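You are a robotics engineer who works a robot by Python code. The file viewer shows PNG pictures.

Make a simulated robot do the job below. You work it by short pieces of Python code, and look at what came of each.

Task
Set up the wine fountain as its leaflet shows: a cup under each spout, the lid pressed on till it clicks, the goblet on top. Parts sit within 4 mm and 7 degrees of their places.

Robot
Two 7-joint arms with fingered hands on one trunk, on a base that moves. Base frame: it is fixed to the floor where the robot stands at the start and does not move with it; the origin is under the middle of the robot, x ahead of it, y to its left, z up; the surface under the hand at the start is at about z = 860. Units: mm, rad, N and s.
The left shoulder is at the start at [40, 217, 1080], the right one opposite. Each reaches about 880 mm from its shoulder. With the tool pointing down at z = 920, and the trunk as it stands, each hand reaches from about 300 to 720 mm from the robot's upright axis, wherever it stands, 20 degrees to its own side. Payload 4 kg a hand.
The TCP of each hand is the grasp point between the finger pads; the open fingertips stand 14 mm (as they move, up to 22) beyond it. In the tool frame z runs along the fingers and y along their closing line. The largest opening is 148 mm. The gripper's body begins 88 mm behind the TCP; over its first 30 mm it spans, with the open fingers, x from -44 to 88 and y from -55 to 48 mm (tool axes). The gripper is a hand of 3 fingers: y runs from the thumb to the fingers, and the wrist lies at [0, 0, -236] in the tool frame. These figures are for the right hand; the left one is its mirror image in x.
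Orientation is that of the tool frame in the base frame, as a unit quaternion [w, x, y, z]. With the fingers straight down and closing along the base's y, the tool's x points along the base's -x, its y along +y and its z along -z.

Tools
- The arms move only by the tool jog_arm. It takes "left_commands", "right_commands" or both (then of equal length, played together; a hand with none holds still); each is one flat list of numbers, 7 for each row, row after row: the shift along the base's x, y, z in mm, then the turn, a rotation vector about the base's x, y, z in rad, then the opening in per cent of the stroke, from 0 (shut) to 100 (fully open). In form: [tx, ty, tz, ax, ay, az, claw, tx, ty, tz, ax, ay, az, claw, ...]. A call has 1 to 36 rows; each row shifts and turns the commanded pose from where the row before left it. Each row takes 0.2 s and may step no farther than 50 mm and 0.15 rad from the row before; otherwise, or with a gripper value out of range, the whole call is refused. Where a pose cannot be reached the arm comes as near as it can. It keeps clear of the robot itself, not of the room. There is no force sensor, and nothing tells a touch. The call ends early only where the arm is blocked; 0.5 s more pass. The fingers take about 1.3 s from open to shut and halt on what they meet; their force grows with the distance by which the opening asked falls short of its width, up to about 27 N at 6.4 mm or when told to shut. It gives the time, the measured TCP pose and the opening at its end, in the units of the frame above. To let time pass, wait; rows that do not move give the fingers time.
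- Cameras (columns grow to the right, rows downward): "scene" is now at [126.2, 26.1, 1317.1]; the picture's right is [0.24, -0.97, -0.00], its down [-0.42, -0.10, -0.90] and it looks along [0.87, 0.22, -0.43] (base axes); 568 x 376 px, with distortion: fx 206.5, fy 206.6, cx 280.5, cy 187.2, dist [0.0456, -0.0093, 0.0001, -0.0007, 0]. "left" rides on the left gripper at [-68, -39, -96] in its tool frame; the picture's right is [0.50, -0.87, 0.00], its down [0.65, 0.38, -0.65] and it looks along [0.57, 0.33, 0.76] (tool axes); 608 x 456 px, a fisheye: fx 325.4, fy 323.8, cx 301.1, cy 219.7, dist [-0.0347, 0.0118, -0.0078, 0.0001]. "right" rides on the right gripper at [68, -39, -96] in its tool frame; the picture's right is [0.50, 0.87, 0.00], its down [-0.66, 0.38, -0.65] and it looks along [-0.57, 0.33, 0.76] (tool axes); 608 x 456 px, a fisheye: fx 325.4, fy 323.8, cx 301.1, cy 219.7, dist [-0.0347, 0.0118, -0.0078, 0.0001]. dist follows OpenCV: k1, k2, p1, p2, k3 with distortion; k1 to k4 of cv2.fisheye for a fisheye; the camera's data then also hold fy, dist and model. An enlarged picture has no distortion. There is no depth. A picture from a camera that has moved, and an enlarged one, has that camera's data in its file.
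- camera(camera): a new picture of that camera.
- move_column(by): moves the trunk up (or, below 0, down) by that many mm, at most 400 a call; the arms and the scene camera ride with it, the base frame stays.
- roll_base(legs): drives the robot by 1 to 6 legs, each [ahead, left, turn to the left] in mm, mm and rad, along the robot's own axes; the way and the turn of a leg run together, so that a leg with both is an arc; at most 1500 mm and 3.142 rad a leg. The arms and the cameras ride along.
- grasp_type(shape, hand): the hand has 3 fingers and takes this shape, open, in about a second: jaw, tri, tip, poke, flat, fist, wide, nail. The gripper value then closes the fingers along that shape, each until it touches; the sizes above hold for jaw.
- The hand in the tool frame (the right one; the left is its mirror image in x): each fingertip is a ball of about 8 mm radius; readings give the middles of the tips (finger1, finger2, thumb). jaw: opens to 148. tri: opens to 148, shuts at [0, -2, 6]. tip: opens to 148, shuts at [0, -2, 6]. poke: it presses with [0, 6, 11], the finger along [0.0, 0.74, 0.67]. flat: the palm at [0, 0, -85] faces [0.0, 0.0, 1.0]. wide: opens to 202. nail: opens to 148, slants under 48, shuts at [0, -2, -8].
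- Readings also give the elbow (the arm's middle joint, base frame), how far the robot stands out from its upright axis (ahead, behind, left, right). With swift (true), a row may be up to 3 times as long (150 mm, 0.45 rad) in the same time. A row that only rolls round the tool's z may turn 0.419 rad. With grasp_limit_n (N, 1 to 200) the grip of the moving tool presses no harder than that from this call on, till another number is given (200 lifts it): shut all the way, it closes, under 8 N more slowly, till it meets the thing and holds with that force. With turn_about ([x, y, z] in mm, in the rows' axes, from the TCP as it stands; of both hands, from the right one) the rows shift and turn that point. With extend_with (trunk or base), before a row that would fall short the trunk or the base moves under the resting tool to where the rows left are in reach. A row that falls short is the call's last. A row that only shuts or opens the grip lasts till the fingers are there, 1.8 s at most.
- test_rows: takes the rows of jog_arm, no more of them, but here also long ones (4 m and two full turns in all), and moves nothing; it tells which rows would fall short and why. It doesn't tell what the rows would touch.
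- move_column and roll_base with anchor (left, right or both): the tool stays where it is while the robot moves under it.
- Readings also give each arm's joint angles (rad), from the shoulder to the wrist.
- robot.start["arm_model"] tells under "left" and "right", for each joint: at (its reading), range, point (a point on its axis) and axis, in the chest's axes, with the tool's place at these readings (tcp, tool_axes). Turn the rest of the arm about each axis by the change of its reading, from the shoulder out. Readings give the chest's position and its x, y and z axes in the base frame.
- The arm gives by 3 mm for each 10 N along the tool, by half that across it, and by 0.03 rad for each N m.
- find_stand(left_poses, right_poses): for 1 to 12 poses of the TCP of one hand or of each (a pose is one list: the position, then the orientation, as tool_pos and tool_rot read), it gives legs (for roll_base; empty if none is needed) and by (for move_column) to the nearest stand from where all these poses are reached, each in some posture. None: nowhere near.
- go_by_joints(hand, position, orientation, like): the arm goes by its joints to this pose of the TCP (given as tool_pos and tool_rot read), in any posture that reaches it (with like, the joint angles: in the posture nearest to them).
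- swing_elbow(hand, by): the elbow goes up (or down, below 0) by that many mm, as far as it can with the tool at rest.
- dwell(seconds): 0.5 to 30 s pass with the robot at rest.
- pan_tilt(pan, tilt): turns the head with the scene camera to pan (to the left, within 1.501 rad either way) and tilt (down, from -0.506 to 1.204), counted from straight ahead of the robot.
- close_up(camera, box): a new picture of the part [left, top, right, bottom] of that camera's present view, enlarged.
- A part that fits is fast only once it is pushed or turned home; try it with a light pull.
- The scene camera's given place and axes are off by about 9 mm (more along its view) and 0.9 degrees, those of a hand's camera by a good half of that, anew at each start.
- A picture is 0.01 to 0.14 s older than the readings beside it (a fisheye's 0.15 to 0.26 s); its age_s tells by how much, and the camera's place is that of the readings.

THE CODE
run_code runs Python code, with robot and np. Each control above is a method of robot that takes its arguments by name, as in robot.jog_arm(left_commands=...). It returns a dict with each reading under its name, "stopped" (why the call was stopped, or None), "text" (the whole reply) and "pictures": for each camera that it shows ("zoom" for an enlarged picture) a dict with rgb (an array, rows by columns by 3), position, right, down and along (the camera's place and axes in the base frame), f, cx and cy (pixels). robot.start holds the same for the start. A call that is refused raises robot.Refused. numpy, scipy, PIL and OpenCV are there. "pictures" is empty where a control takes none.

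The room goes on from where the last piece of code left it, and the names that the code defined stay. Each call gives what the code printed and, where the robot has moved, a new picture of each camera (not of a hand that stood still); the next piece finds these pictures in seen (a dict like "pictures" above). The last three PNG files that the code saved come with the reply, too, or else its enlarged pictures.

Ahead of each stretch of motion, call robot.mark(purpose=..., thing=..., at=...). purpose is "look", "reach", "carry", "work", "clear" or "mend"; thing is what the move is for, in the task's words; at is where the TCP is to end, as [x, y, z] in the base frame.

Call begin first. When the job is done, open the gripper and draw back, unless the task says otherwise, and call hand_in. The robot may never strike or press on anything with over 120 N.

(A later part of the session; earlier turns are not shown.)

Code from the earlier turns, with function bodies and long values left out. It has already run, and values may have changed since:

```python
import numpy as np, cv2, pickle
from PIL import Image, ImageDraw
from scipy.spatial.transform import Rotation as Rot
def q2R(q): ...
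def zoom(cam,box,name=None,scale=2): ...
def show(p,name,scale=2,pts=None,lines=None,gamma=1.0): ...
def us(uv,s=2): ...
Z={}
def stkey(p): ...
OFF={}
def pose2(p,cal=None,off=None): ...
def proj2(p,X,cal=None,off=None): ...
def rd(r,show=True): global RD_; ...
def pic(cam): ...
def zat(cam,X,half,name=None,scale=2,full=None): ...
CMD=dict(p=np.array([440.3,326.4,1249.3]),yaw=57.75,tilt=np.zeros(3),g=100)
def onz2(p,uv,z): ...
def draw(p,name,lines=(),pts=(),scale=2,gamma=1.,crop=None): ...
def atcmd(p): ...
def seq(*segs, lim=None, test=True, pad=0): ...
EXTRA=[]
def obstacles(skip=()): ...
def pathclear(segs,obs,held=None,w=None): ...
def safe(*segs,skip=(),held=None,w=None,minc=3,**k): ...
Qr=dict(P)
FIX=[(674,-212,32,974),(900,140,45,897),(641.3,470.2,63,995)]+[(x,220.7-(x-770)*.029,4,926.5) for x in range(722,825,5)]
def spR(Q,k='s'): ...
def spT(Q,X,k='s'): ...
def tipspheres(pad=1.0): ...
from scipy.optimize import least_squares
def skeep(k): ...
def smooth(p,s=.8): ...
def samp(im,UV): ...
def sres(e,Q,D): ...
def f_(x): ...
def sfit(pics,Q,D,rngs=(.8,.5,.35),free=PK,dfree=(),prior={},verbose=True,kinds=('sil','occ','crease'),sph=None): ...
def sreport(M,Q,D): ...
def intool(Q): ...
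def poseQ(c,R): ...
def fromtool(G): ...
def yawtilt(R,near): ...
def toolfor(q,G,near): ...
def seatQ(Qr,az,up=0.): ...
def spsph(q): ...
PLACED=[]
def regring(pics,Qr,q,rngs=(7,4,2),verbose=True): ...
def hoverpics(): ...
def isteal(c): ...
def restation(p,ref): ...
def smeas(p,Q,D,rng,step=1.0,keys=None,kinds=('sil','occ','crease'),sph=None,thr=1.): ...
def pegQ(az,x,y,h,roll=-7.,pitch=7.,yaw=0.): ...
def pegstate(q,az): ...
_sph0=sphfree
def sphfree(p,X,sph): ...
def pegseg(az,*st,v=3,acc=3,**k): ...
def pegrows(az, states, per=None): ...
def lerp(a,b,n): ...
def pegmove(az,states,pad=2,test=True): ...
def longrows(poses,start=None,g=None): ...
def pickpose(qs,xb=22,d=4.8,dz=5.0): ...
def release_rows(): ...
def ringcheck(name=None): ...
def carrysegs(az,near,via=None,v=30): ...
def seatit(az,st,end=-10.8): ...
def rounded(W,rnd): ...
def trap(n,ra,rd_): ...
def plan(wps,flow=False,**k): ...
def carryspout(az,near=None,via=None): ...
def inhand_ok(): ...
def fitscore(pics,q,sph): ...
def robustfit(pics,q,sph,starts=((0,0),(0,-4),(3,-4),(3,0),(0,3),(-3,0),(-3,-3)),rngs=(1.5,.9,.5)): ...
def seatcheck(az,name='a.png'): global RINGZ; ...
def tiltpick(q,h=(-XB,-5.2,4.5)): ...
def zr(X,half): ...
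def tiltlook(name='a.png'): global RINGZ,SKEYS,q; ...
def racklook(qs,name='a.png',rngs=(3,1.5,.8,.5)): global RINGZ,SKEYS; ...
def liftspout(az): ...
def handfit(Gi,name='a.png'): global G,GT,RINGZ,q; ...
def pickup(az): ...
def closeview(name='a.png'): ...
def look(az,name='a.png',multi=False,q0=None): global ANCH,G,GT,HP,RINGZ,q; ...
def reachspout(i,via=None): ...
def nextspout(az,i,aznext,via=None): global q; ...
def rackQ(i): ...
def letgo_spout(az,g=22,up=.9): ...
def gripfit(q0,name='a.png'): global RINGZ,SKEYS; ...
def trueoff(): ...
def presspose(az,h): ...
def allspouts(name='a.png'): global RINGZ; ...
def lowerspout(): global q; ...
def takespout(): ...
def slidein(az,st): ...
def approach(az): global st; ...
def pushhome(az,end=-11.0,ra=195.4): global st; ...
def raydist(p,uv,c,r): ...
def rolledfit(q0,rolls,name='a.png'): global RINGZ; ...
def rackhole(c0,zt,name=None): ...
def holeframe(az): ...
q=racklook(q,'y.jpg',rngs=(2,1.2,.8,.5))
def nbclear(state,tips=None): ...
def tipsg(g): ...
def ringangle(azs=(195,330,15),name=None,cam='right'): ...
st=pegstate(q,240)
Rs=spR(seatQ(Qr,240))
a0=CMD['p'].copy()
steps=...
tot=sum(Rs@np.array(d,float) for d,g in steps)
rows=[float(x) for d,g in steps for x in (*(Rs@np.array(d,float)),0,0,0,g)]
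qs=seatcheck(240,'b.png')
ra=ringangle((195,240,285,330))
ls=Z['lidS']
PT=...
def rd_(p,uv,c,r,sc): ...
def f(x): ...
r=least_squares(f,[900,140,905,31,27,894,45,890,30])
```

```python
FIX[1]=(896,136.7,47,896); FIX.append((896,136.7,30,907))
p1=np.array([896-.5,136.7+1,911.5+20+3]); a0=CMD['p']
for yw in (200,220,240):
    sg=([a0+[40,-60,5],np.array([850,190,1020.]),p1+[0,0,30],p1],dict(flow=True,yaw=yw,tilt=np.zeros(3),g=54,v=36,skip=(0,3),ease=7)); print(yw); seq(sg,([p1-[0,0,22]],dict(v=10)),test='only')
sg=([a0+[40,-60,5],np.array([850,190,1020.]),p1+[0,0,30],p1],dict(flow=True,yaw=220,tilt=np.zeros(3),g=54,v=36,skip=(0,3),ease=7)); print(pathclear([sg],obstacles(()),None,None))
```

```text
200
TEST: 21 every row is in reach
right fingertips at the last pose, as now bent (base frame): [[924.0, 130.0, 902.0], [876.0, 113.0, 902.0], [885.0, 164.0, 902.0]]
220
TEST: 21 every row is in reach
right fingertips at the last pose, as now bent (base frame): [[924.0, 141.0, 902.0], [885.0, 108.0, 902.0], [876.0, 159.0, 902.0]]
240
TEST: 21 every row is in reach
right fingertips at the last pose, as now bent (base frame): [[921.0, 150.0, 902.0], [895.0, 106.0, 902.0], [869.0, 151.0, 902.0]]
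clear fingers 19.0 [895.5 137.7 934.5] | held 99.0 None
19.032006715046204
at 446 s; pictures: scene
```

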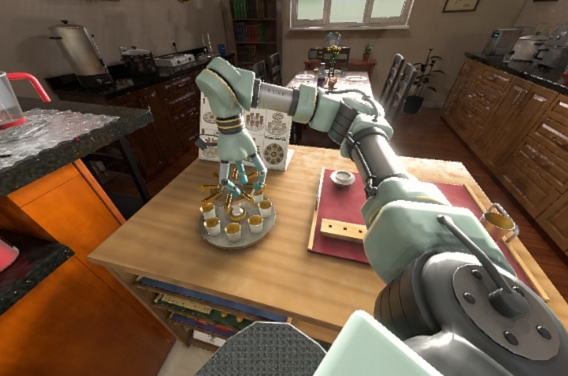

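```python
robot.mark(purpose='reach',thing='lid',at=[896,137,912])
safe(sg,pad=3)
n=atcmd(zoom('right',[160,30,450,300])); Z['lidH']=n; OFF.pop(stkey(n),None)
def circle(c,r,R=np.eye(3)): t=np.linspace(0,2*np.pi,73); return np.array(c)+np.c_[r*np.cos(t),r*np.sin(t),0*t]@R.T
dz=3; draw(n,'a.png',lines=[circle([896,136.7,z+dz],r) for z,r in((907,30),(907,26.5),(895.7,46.4))],scale=1.5);
```

```text
clear fingers 19.0 [895.5 137.7 934.5] | held 99.0 None
t 450.6 stop None | cmd [895.5 137.7 934.5] yaw 220.0 | read-cmd [-1.2 -1.2 -5.6] [0.   0.   0.35] | w 78.3 q [ 1.58  1.41 -1.57  1.07 -2.19  1.91 -2.21] chest z 1165.4
at 451 s; pictures: scene, right, a.png
```

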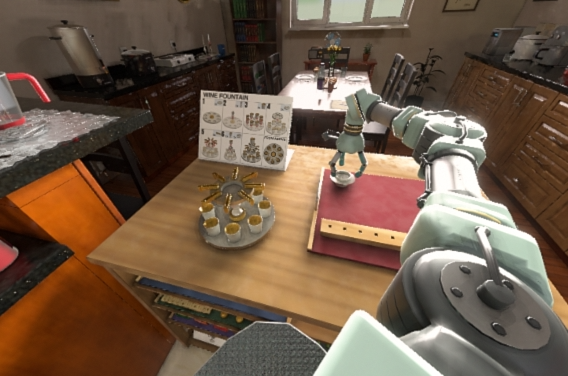

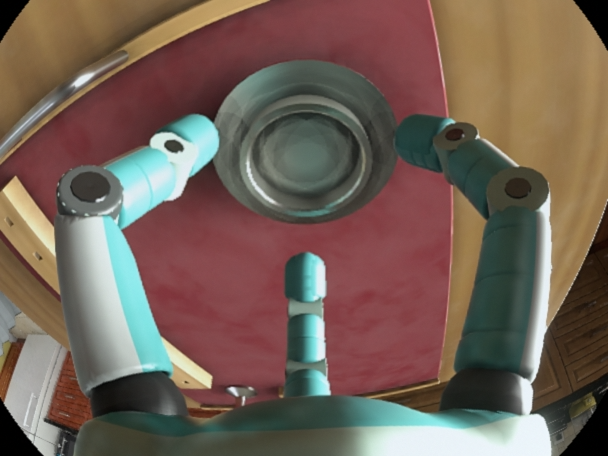

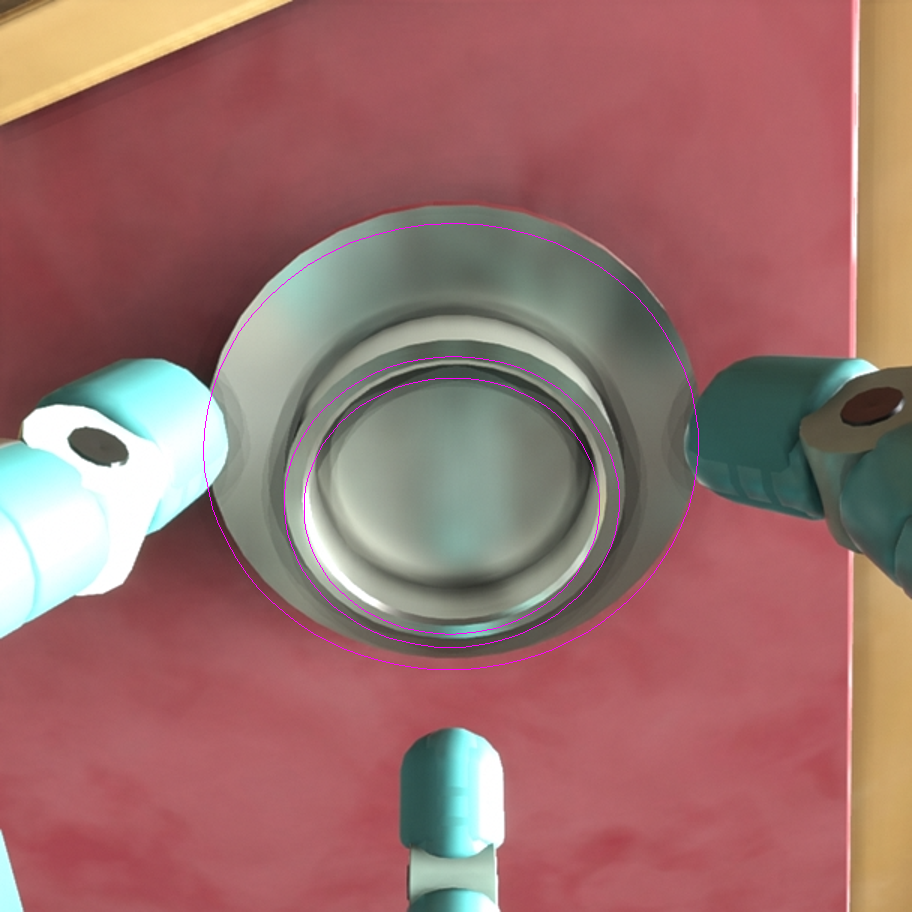

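```python
def cpose(x): return np.array(x[:3]),Rot.from_rotvec([x[3],x[4],0]).as_matrix()
def cpts(x,r,z,t): c,R=cpose(x); return c+np.c_[r*np.cos(t),r*np.sin(t),z+0*t]@R.T
def cmeas(p,x,r,z,rng,sph=None,arc=None,n=120,thr=4,pick='max'):
    # arc: (centre, half width) in deg, counted from the direction to the camera; rng in mm
    C=pose2(p)[1]; a0=np.arctan2(C[1]-x[1],C[0]-x[0]); t=a0+np.radians(np.linspace(-180,180,n,endpoint=False))
    if arc: d=np.abs((np.degrees(t-a0)+180)%360-180); t=t[(d>=arc[0])&(d<=arc[1])]
    X=cpts(x,r,z,t); uv=proj2(p,X); tg=proj2(p,cpts(x,r,z,t+1e-3))-uv; tg/=np.linalg.norm(tg,axis=1)[:,None]; nn=np.c_[-tg[:,1],tg[:,0]]; nn*=np.sign(((proj2(p,cpts(x,r+.3,z,t))-uv)*nn).sum(1))[:,None]
    ppm=p['f']/np.linalg.norm(C-X.mean(0)); rr=max(1.5,rng*ppm); s=np.arange(-rr-1.5,rr+1.51,.5); im=smooth(p)
    c=np.mean([samp(im,(uv+k*tg)[:,None]+s[None,:,None]*nn[:,None]) for k in(-1,0,1)],0); g=np.linalg.norm(np.gradient(c,.5,axis=1),axis=2); k=np.arange(len(t))
    pk=np.zeros_like(g,bool); pk[:,1:-1]=(g[:,1:-1]>=g[:,:-2])&(g[:,1:-1]>g[:,2:]); sc=g*(pk&(np.abs(s)<=rr))
    i=sc.argmax(1) if pick=='max' else len(s)-1-(sc>=.45*sc.max(1,keepdims=True)+1e-9)[:,::-1].argmax(1); i=np.clip(i,1,len(s)-2)
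    a,b,c_=g[k,i-1],g[k,i],g[k,i+1]; o=s[i]+.5*np.clip(.5*(a-c_)/np.minimum(a-2*b+c_,-1e-6),-1,1); Hh,Ww=im.shape[:2]
    ok=(sc[k,i]>thr)&(uv[:,0]>5)&(uv[:,0]<Ww-6)&(uv[:,1]>5)&(uv[:,1]<Hh-6)
    if sph is not None: ok&=_sph0(p,X,sph)
    return dict(p=p,t=t[ok],uv=(uv+o[:,None]*nn)[ok],nn=nn[ok],ppm=ppm)
def cfit(specs,x,D,rngs,free=(0,1,2,3,4),dfree=(),sph=None,prior={},verbose=True):
    # specs: (picture, radius key, height key, arc); x: centre and tilt
    x=np.array(x,float)
    for rg in rngs:
        M=[dict(cmeas(p,x,D[rk],D[zk],rg,sph,arc),rk=rk,zk=zk) for p,rk,zk,arc in specs]; M=[m for m in M if len(m['t'])]
        def f(v):
            y=x.copy(); y[list(free)]=v[:len(free)]; d=dict(D,**dict(zip(dfree,v[len(free):])))
            r=np.concatenate([((proj2(m['p'],cpts(y,d[m['rk']],d[m['zk']],m['t']))-m['uv'])*m['nn']).sum(1) for m in M])/.5; r=np.sign(r)*np.sqrt(2*np.log1p(r*r/2))
            return np.r_[r,[((y[k] if isinstance(k,int) else d[k])-m_)/s_ for k,(m_,s_) in prior.items()]]
        r=least_squares(f,np.r_[x[list(free)],[D[k] for k in dfree]],x_scale=[.02 if k>2 else 1 for k in free]+[1]*len(dfree),max_nfev=25); x[list(free)]=r.x[:len(free)]; D.update(zip(dfree,r.x[len(free):]))
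    if verbose: print('n',[len(m['t']) for m in M],'med %.2f'%np.median(np.abs(r.fun)*.5),x[:3],np.degrees(x[3:]),{k:round(D[k],2) for k in dfree})
    return x,M
def cshow(p,M,x,D,circles,name=None,scale=1.5,crop=None):
    im=draw(p,None,lines=[cpts(x,D[rk],D[zk],np.linspace(0,2*np.pi,97)) for rk,zk in circles],scale=scale); d=ImageDraw.Draw(im)
    for m in M:
        if m['p'] is p:
            for u,v in (m['uv']+.5)*scale-.5: d.ellipse([u-1,v-1,u+1,v+1],fill=(0,255,0))
    if crop: im=im.crop(crop)
    if name: im.save(name)
    return im
DL=dict(r1=30.,r2=26.6,r3=46.4,r4=29.6,z0=0.,z1=11.3,zb=-3.3,zp=-26.2,zf=0.)
n=atcmd(zoom('right',[205,45,405,235])); Z['lidH']=n; sph=tipspheres(2.)
X=onz2(n,[us((455,205),1.5)],900.) if False else None
x=[893.5,134.5,899.5,0,0]
x,M=cfit([(n,'r3','z0',None)],x,DL,(5,3,1.5,.8),free=(0,1,2),sph=sph)
x,M=cfit([(n,'r3','z0',None),(n,'r1','z1',(0,75)),(n,'r1','z0',(0,60))],x,DL,(2,1,.6),free=(0,1,2),dfree=('r1','z1'),sph=sph)
cshow(n,M,x,DL,[('r3','z0'),('r1','z1'),('r2','z1'),('r1','z0')],'a.png',1.6); xl=x; print(CMD['R'].T@(x[:3]-CMD['p']))
```

```text
n [98] med 0.24 [897.1  138.62 897.08] [0. 0.] {}
n [99, 50, 41] med 0.32 [897.12 138.6  897.11] [0. 0.] {'r1': np.float64(29.97), 'z1': np.float64(11.36)}
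[ 1.82  0.35 37.39]
at 451 s; pictures: a.png
```

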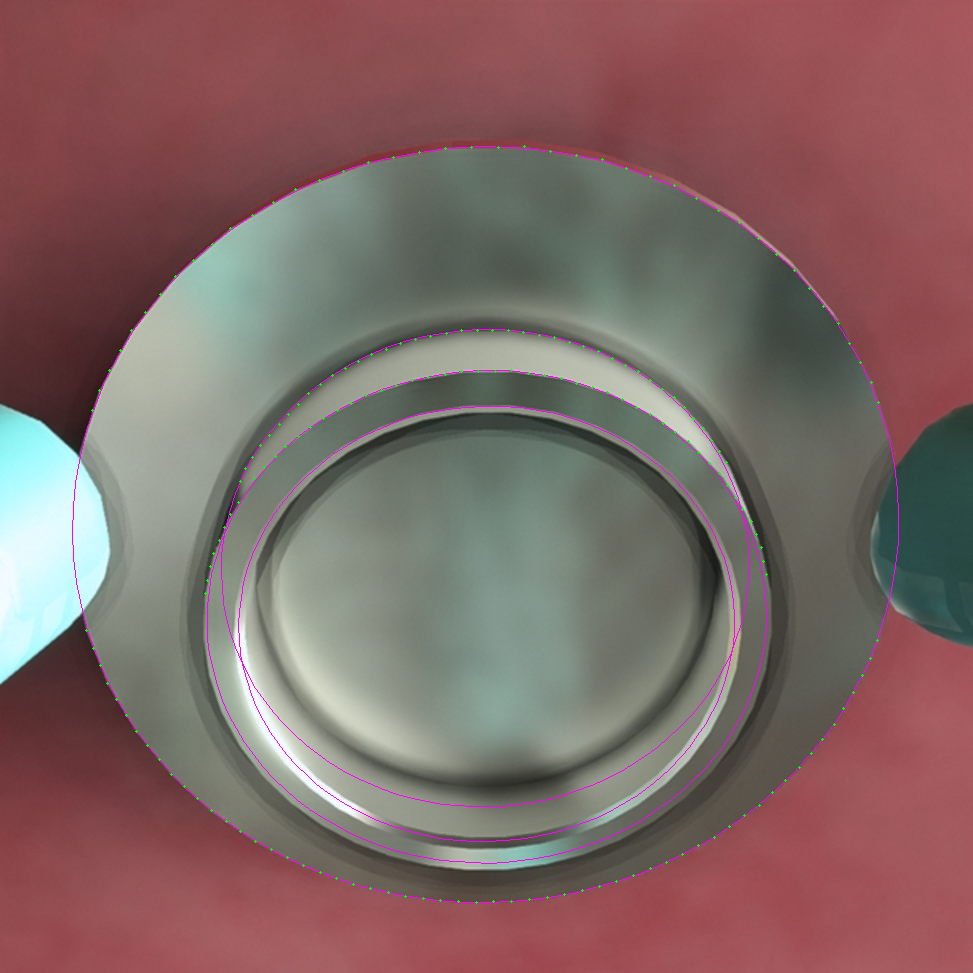

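```python
import inspect
print(CMD)
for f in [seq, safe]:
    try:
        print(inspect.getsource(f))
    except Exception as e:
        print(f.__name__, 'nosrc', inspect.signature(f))
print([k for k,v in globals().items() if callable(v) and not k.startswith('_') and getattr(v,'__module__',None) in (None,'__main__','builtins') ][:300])
p1=pic('right'); Image.fromarray(p1['rgb']).resize((1216,912)).save('a.png')
s1=zat('scene',[896,137,915],90,'b.png',2)
p2=pic('scene'); Image.fromarray(p2['rgb']).resize((1136,752)).save('c.png')
print(RD_.keys())
```

```text
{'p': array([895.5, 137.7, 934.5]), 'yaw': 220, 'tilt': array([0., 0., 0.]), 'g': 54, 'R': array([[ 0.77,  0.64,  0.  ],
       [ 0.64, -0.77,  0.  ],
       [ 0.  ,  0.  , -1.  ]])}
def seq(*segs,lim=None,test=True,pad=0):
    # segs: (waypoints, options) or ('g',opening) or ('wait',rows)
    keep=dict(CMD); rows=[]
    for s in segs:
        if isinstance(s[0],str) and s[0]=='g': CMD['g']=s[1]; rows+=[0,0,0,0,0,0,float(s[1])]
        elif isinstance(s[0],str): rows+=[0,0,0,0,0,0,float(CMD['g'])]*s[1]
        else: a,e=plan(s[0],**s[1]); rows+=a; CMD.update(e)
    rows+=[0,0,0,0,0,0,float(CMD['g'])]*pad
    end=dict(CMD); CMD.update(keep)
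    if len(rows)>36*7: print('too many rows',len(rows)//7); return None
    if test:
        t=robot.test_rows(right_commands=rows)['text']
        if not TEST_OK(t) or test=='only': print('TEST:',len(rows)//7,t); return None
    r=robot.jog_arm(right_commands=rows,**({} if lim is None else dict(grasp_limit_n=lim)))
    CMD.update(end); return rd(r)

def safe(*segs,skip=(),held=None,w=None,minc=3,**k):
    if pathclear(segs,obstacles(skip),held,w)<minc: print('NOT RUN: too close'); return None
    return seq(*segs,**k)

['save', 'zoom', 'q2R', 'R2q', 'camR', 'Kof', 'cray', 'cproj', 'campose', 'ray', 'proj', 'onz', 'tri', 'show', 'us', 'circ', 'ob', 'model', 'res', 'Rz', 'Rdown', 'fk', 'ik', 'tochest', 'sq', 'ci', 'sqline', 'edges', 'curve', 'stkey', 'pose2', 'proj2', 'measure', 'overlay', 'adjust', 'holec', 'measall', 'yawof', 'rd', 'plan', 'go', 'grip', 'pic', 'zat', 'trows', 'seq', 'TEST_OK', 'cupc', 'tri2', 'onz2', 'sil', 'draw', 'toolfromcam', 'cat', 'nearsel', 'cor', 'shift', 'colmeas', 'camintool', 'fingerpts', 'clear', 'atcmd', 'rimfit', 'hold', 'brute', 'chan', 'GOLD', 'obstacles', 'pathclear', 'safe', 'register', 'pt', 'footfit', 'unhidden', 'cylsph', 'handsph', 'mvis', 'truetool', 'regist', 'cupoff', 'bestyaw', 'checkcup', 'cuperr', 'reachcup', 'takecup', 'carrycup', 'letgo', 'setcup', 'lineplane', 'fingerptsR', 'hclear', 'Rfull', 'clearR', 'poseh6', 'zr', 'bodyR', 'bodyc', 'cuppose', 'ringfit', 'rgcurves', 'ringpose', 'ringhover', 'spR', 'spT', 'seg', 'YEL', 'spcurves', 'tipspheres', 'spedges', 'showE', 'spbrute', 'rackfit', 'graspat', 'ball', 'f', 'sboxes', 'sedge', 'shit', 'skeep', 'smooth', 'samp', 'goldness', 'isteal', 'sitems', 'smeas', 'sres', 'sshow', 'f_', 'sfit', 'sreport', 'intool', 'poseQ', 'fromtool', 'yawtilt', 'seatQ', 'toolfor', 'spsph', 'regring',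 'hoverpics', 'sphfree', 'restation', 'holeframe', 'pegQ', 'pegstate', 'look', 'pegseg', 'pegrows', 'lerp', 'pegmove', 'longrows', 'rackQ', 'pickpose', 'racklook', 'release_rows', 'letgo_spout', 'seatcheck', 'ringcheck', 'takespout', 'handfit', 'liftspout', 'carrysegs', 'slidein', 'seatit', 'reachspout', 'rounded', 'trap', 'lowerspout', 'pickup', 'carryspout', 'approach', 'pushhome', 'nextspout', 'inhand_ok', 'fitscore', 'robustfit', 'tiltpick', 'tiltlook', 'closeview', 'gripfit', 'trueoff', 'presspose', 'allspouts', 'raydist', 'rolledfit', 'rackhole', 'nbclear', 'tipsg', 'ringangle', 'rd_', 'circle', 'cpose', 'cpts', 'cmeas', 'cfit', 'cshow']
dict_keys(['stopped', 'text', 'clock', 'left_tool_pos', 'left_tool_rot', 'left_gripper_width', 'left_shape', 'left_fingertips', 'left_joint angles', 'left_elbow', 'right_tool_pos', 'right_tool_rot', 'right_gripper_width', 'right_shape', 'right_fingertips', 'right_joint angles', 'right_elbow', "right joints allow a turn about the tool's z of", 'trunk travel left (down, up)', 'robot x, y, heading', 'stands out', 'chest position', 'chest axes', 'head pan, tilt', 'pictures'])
at 451 s; pictures: a.png, b.png, c.png
```

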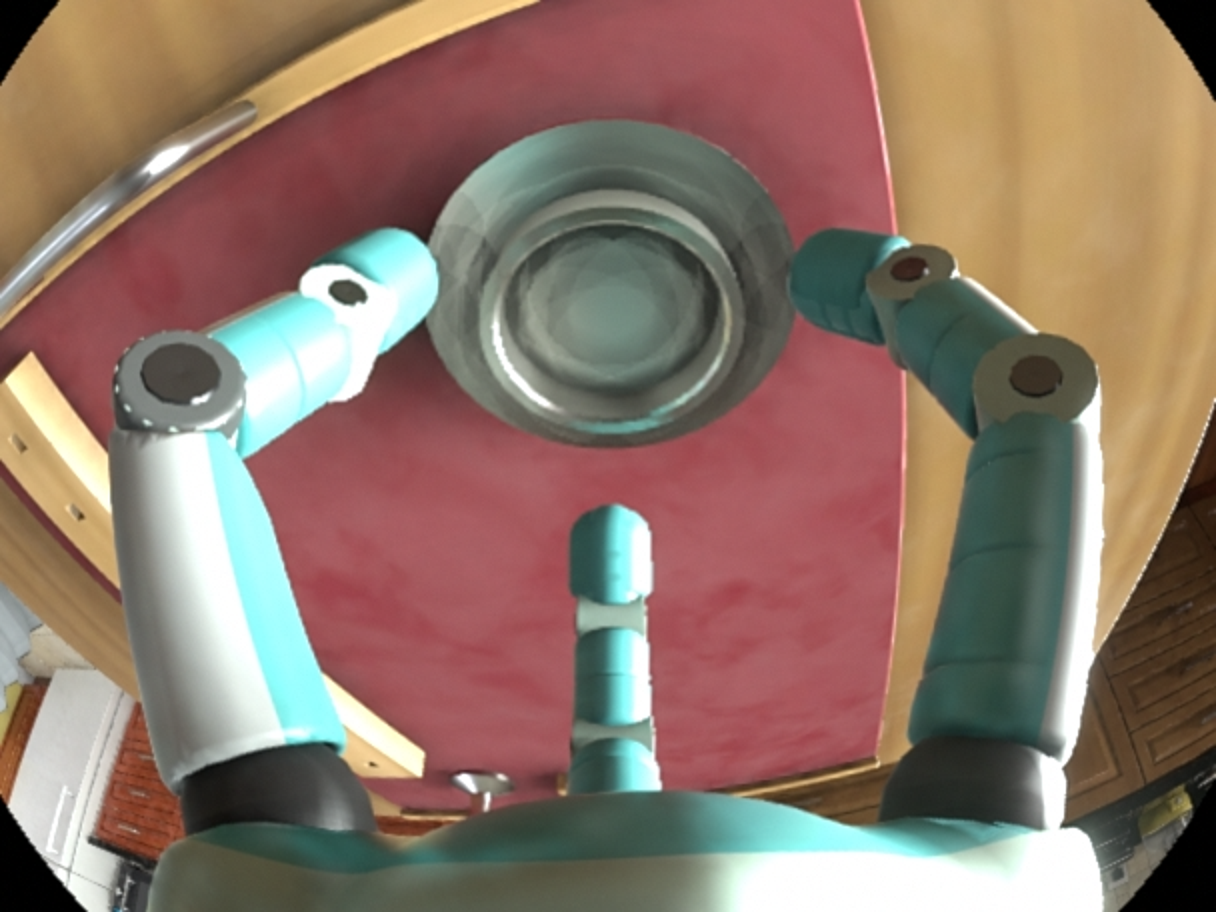

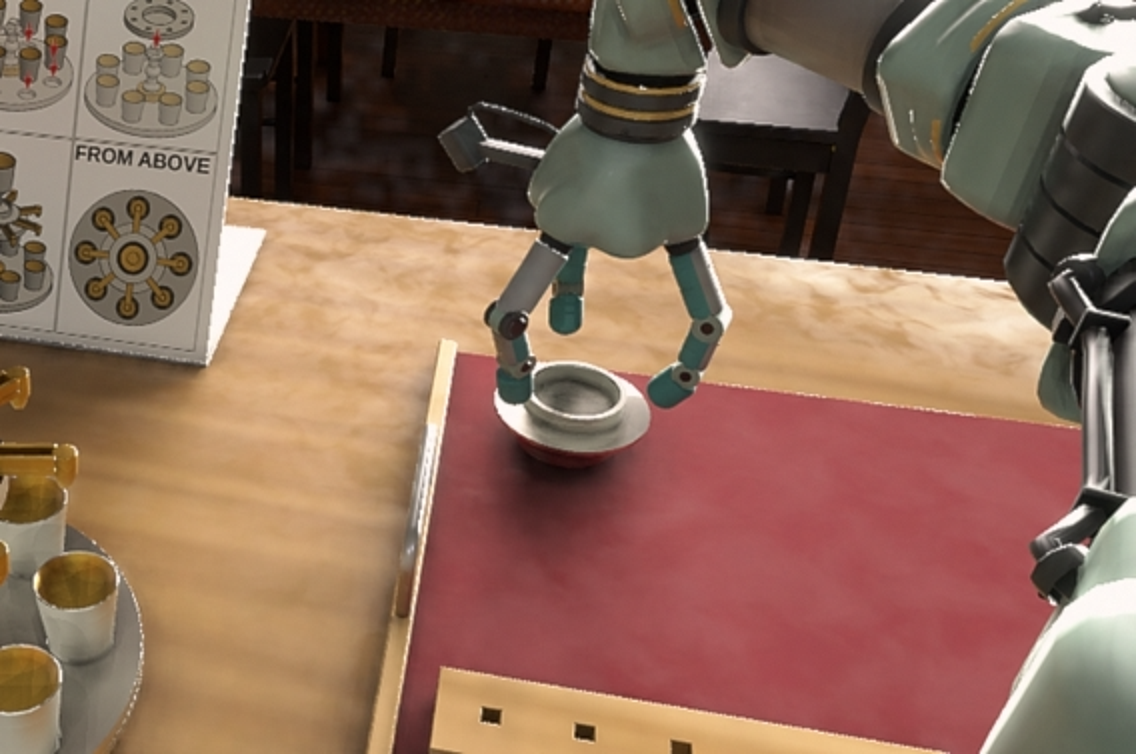

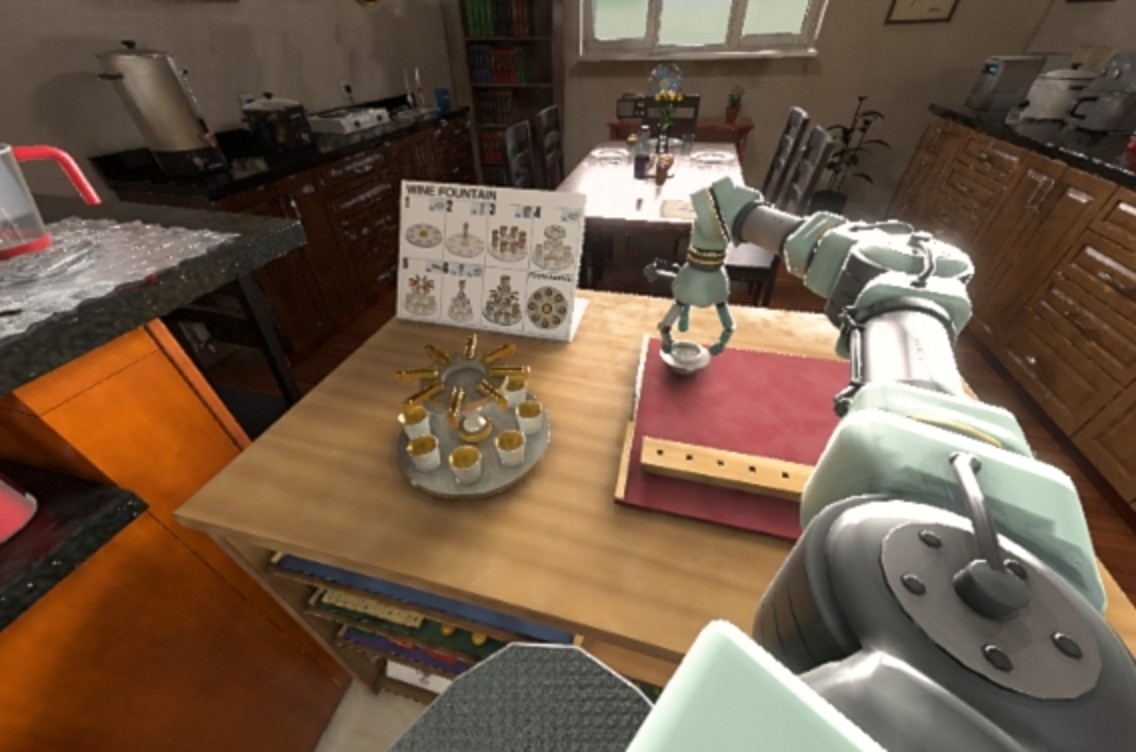

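```python
print(RD_['right_fingertips'], RD_['right_tool_pos'], RD_['right_gripper_width'])
s1=zat('scene',[896,137,912],35,None,2)
tips=RD_['right_fingertips']
print(type(tips))
D2=dict(DL)
xs,M=cfit([(s1,'r3','z0',(60,130)),(s1,'r1','z1',None)],[896,136.7,895.7,0,0],D2,(2,1.2,.8),free=(0,1,2),dfree=('z1','r1'),prior={2:(895.7,1.5)})
cshow(s1,M,xs,D2,[('r3','z0'),('r1','z1'),('r1','z0')],'a.png',2)
Image.fromarray(s1['rgb']).resize((1136,752),Image.LANCZOS).save('b.png')
z=zoom('scene',[195,85,300,175],'c.png',2)
print(s1['rgb'].shape)
```

```text
[[40.8, 24.7, 5.9], [-40.8, 23.4, 5.7], [0.8, -46.9, 6.2]] [894.3, 136.5, 928.9] 78.3
<class 'list'>
n [38, 99] med 0.10 [901.1  135.5  890.13] [0. 0.] {'z1': np.float64(12.06), 'r1': np.float64(30.18)}
(377, 568, 3)
at 451 s; pictures: a.png, b.png, c.png
```

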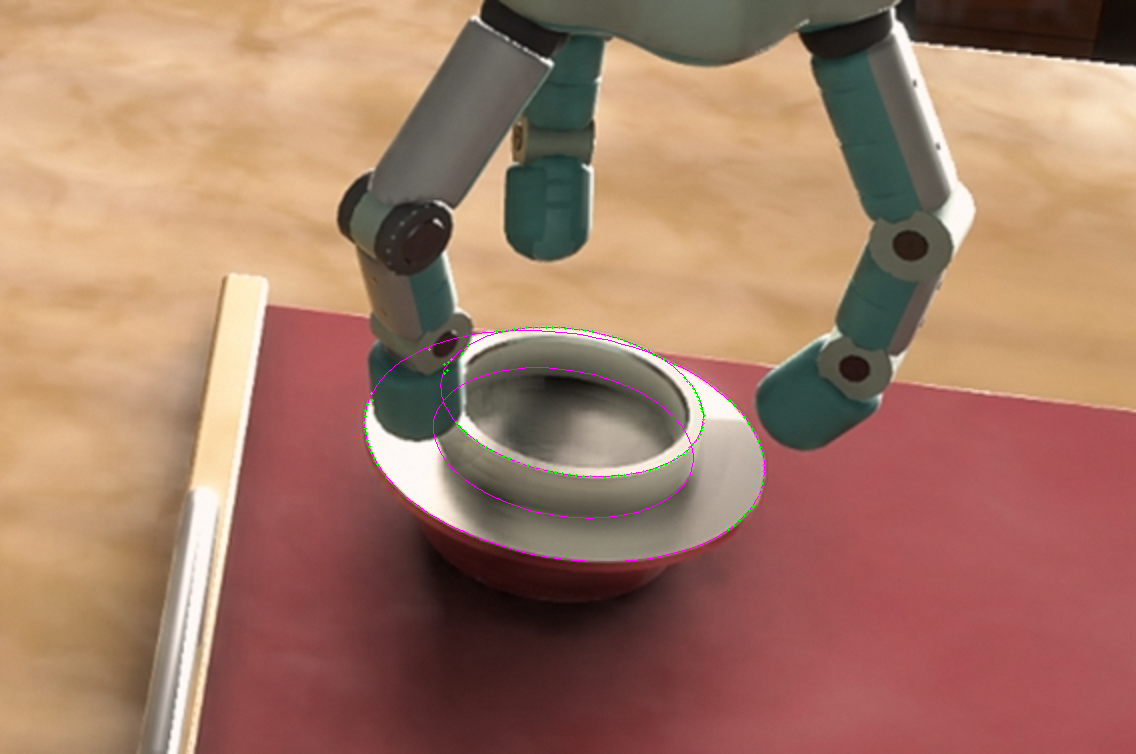

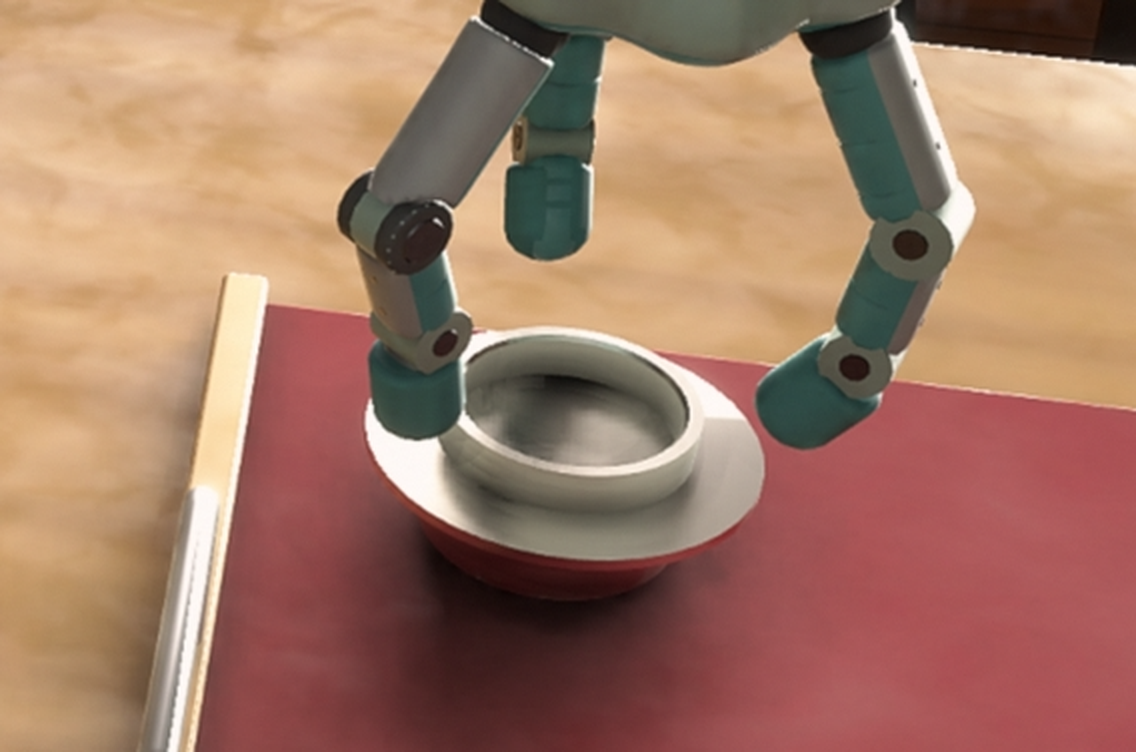

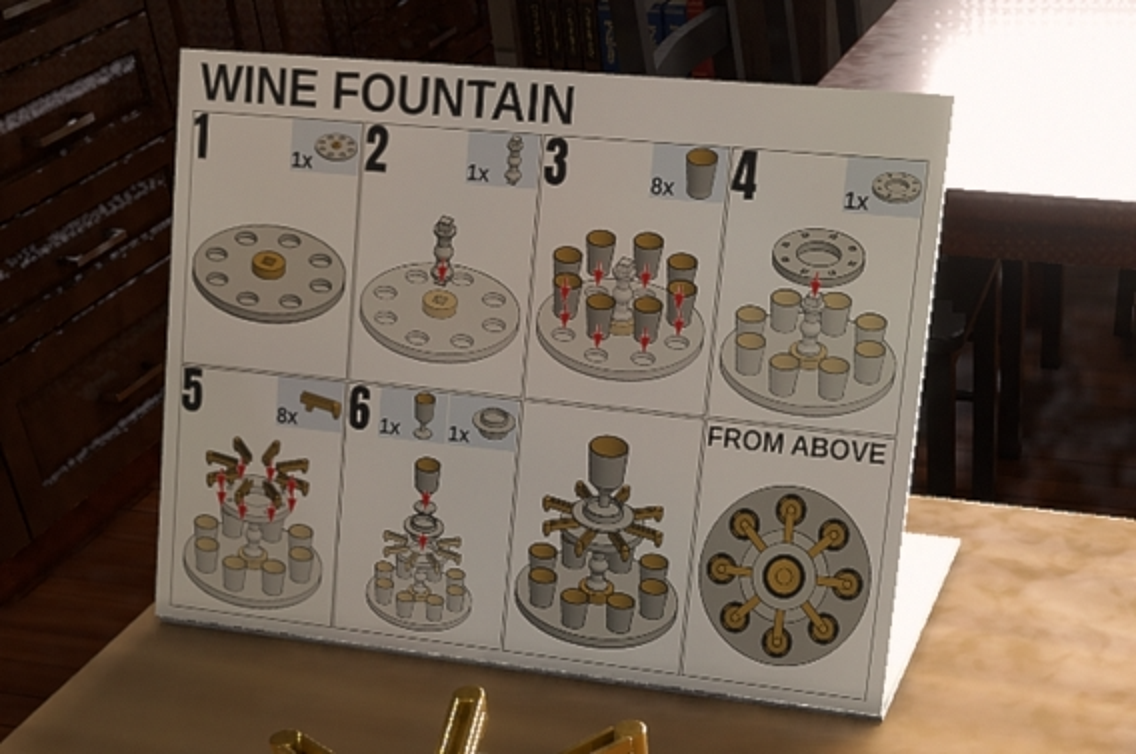

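```python
Rr=q2R(RD_['right_tool_rot']); pr=np.array(RD_['right_tool_pos']); T=np.array(RD_['right_fingertips'])
Wt=pr+T@Rr.T
print(Wt)
def ballring(p,c,r):
    C=pose2(p)[1]; d=(c-C)/np.linalg.norm(c-C); a=np.cross(d,[0,0,1]); a/=np.linalg.norm(a); b=np.cross(d,a); t=np.linspace(0,2*np.pi,49)
    return c+r*(np.cos(t)[:,None]*a+np.sin(t)[:,None]*b)
im=draw(s1,None,lines=[ballring(s1,c,9.) for c in Wt],scale=2); im.save('a.png')
print(pose2(s1)[1])
w=atcmd(zoom('right',[200,50,410,235]))
D3=dict(DL,r3=45.9,z1=11.9,r1=29.85)
xh,Mh=cfit([(w,'r3','z0',(0,110)),(w,'r1','z1',None)],xl,D3,(2,1.2,.8),free=(0,1,2),dfree=('z1','r1'),sph=tipspheres(2.))
cshow(w,Mh,xh,D3,[('r3','z0'),('r1','z1'),('r2','z1')],'b.png',2)
print(CMD['R'].T@(xh[:3]-CMD['p']))
```

```text
[[941.39 144.09 923.  ]
 [878.35  92.25 923.2 ]
 [864.55 172.76 922.7 ]]
[ 216.09  222.92 1375.17]
n [51, 120] med 0.18 [897.38 139.4  898.68] [0. 0.] {'z1': np.float64(12.04), 'r1': np.float64(29.91)}
[ 2.53 -0.1  35.82]
at 451 s; pictures: a.png, b.png
```

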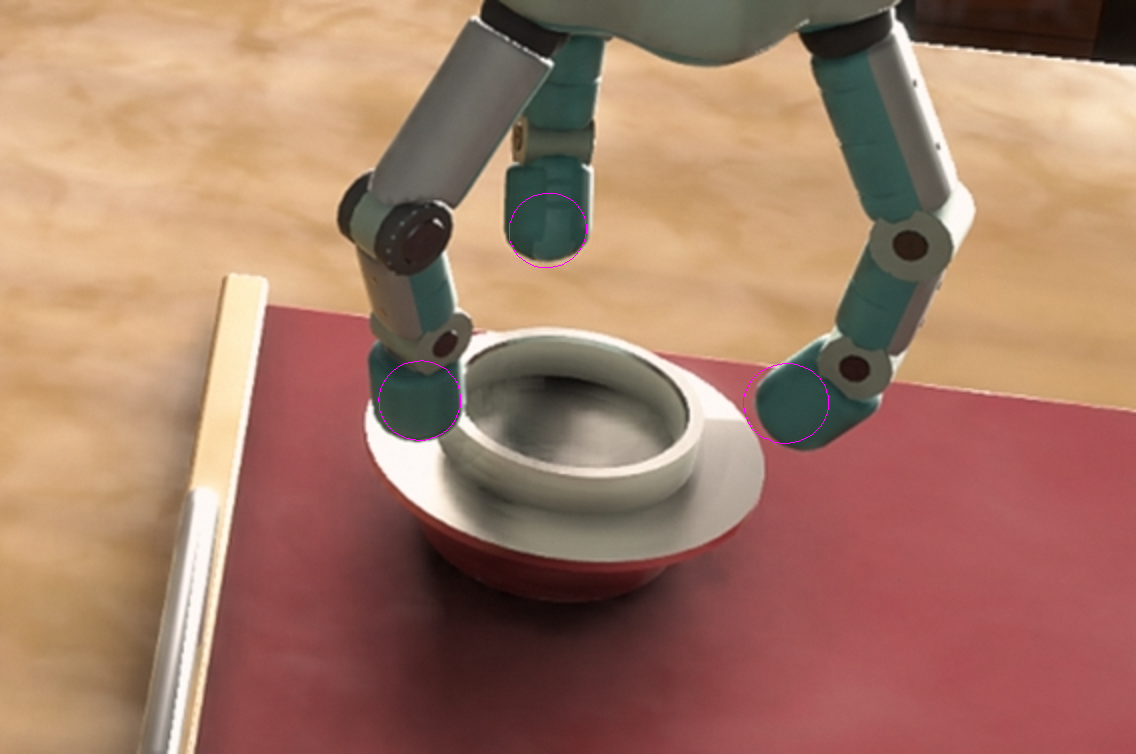

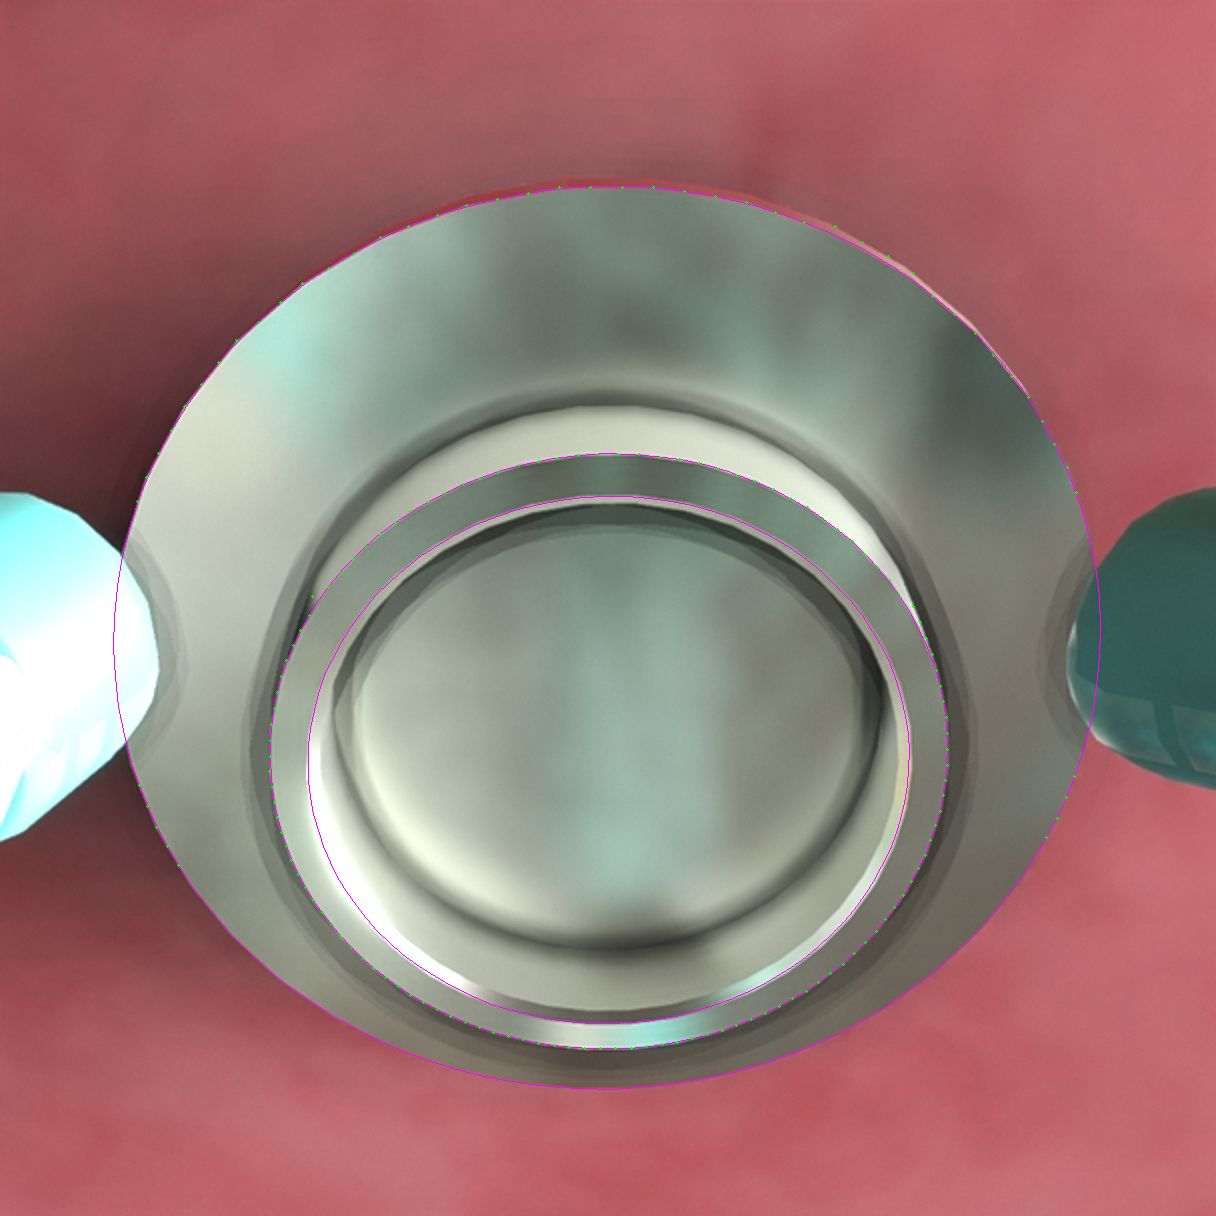

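```python
DL.update(r1=30.,r3=46.,z1=12.,r2=26.6)
xh,Mh=cfit([(w,'r3','z0',(0,110)),(w,'r1','z1',None)],xh,DL,(1.2,.8),free=(0,1,2),sph=tipspheres(2.))
tgt=np.r_[xh[:2],xh[2]+16.6]; print(tgt)
robot.mark(purpose='reach',thing='lid',at=[float(v) for v in tgt])
seq(([tgt],dict(g=49,v=6)),pad=3)
def lidfit(x0=None,name='b.png',free=(0,1,2),rngs=(3,1.5,.8),show=True):
    w=atcmd(zoom('right',[180,30,430,250]))
    x,M=cfit([(w,'r3','z0',(0,110)),(w,'r1','z1',None)],x0,DL,rngs,free=free,sph=tipspheres(2.))
    if name: cshow(w,M,x,DL,[('r3','z0'),('r1','z1'),('r2','z1')],name,1.5)
    print('in tool',CMD['R'].T@(x[:3]-CMD['p'])); return x,w
xh,w=lidfit(xh)
s1=zat('scene',[896,137,905],30,'a.png',2)
print(RD_['right_fingertips'], RD_['right_tool_pos'], RD_['right_gripper_width'])
```

```text
n [52, 120] med 0.18 [897.32 139.23 898.41] [0. 0.] {}
[897.32 139.23 915.01]
t 452.0 stop None | cmd [897.32 139.23 915.01] yaw 220.0 | read-cmd [-1.52 -1.03 -3.41] [0.   0.   0.35] | w 72.3 q [ 1.52  1.4  -1.57  1.06 -2.13  1.84 -2.18] chest z 1165.4
n [46, 118] med 0.15 [898.67 138.55 897.73] [0. 0.] {}
in tool [ 0.6   1.39 17.28]
[[38.5, 22.4, 5.6], [-37.9, 22.2, 6.1], [0.9, -43.9, 6.1]] [895.8, 138.2, 911.6] 72.3
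at 452 s; pictures: scene, right, b.png, a.png
```

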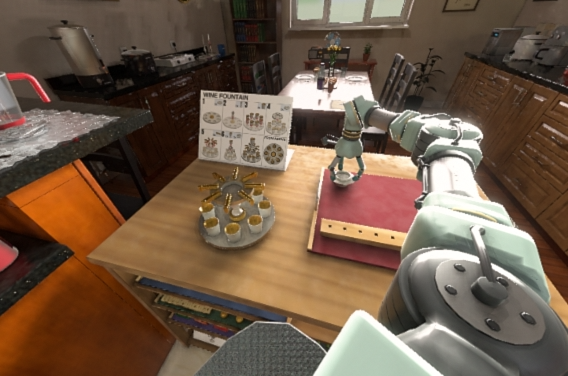

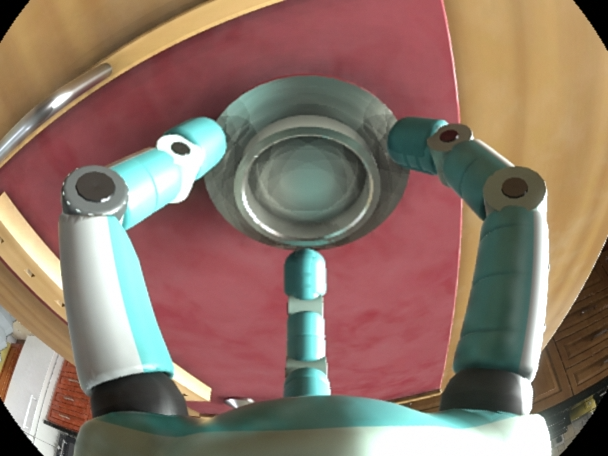

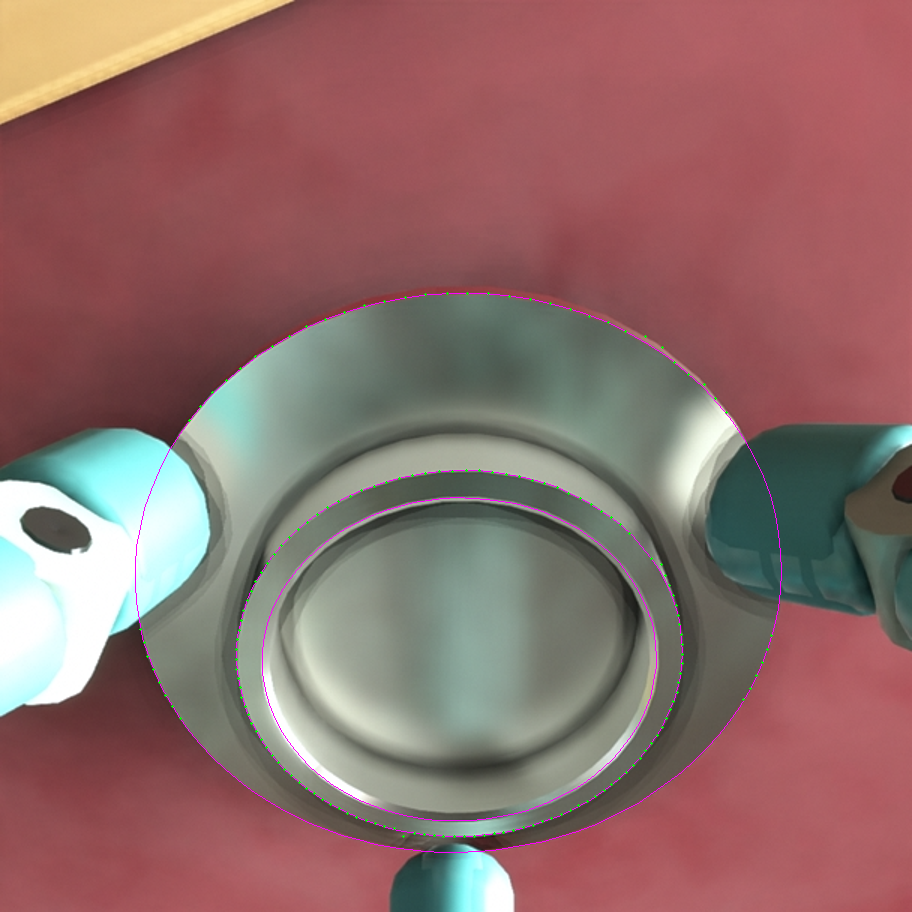

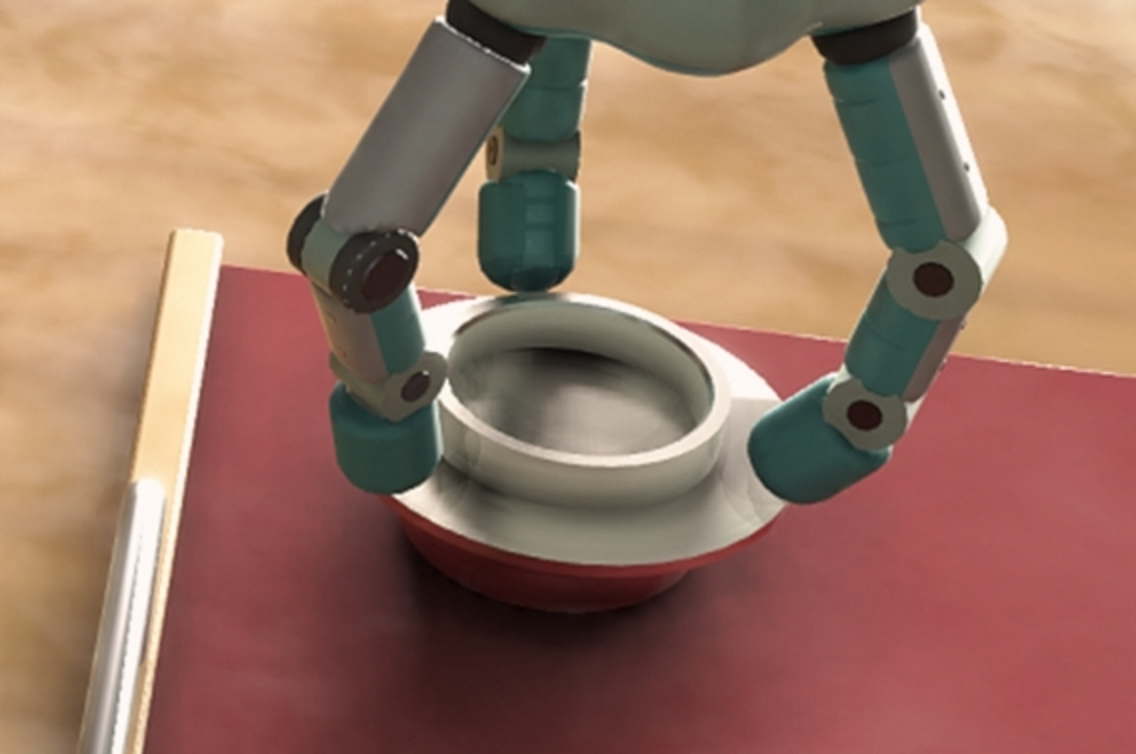

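```python
tgt=np.r_[xh[0]-.2,xh[1]+.1,xh[2]+15.6]; print(tgt)
seq(([tgt],dict(g=44,v=1.2)),('g',25),('wait',2),lim=14,pad=2)
xh,w=lidfit(xh)
xh2,w=lidfit(xh,None,free=(0,1,2,3,4),rngs=(1.2,.8))
s1=zat('scene',[896,137,905],30,'a.png',2)
print(RD_['right_fingertips'], RD_['right_tool_pos'], RD_['right_gripper_width'])
```

```text
[898.47 138.65 913.33]
t 454.0 stop None | cmd [898.47 138.65 913.33] yaw 220.0 | read-cmd [-0.27 -1.35 -4.53] [0.   0.   0.24] | w 56.2 q [ 1.52  1.4  -1.57  1.05 -2.13  1.84 -2.19] chest z 1165.4
n [43, 100] med 0.27 [899.12 139.74 897.67] [0. 0.] {}
in tool [ 1.19 -0.43 15.66]
n [43, 100] med 0.12 [899.16 139.86 897.81] [ 0.38 -0.11] {}
in tool [ 1.3  -0.49 15.52]
[[30.3, 17.4, 4.7], [-30.0, 16.3, 5.3], [0.3, -36.4, 5.1]] [898.2, 137.3, 908.8] 56.2
at 454 s; pictures: scene, right, b.png, a.png
```

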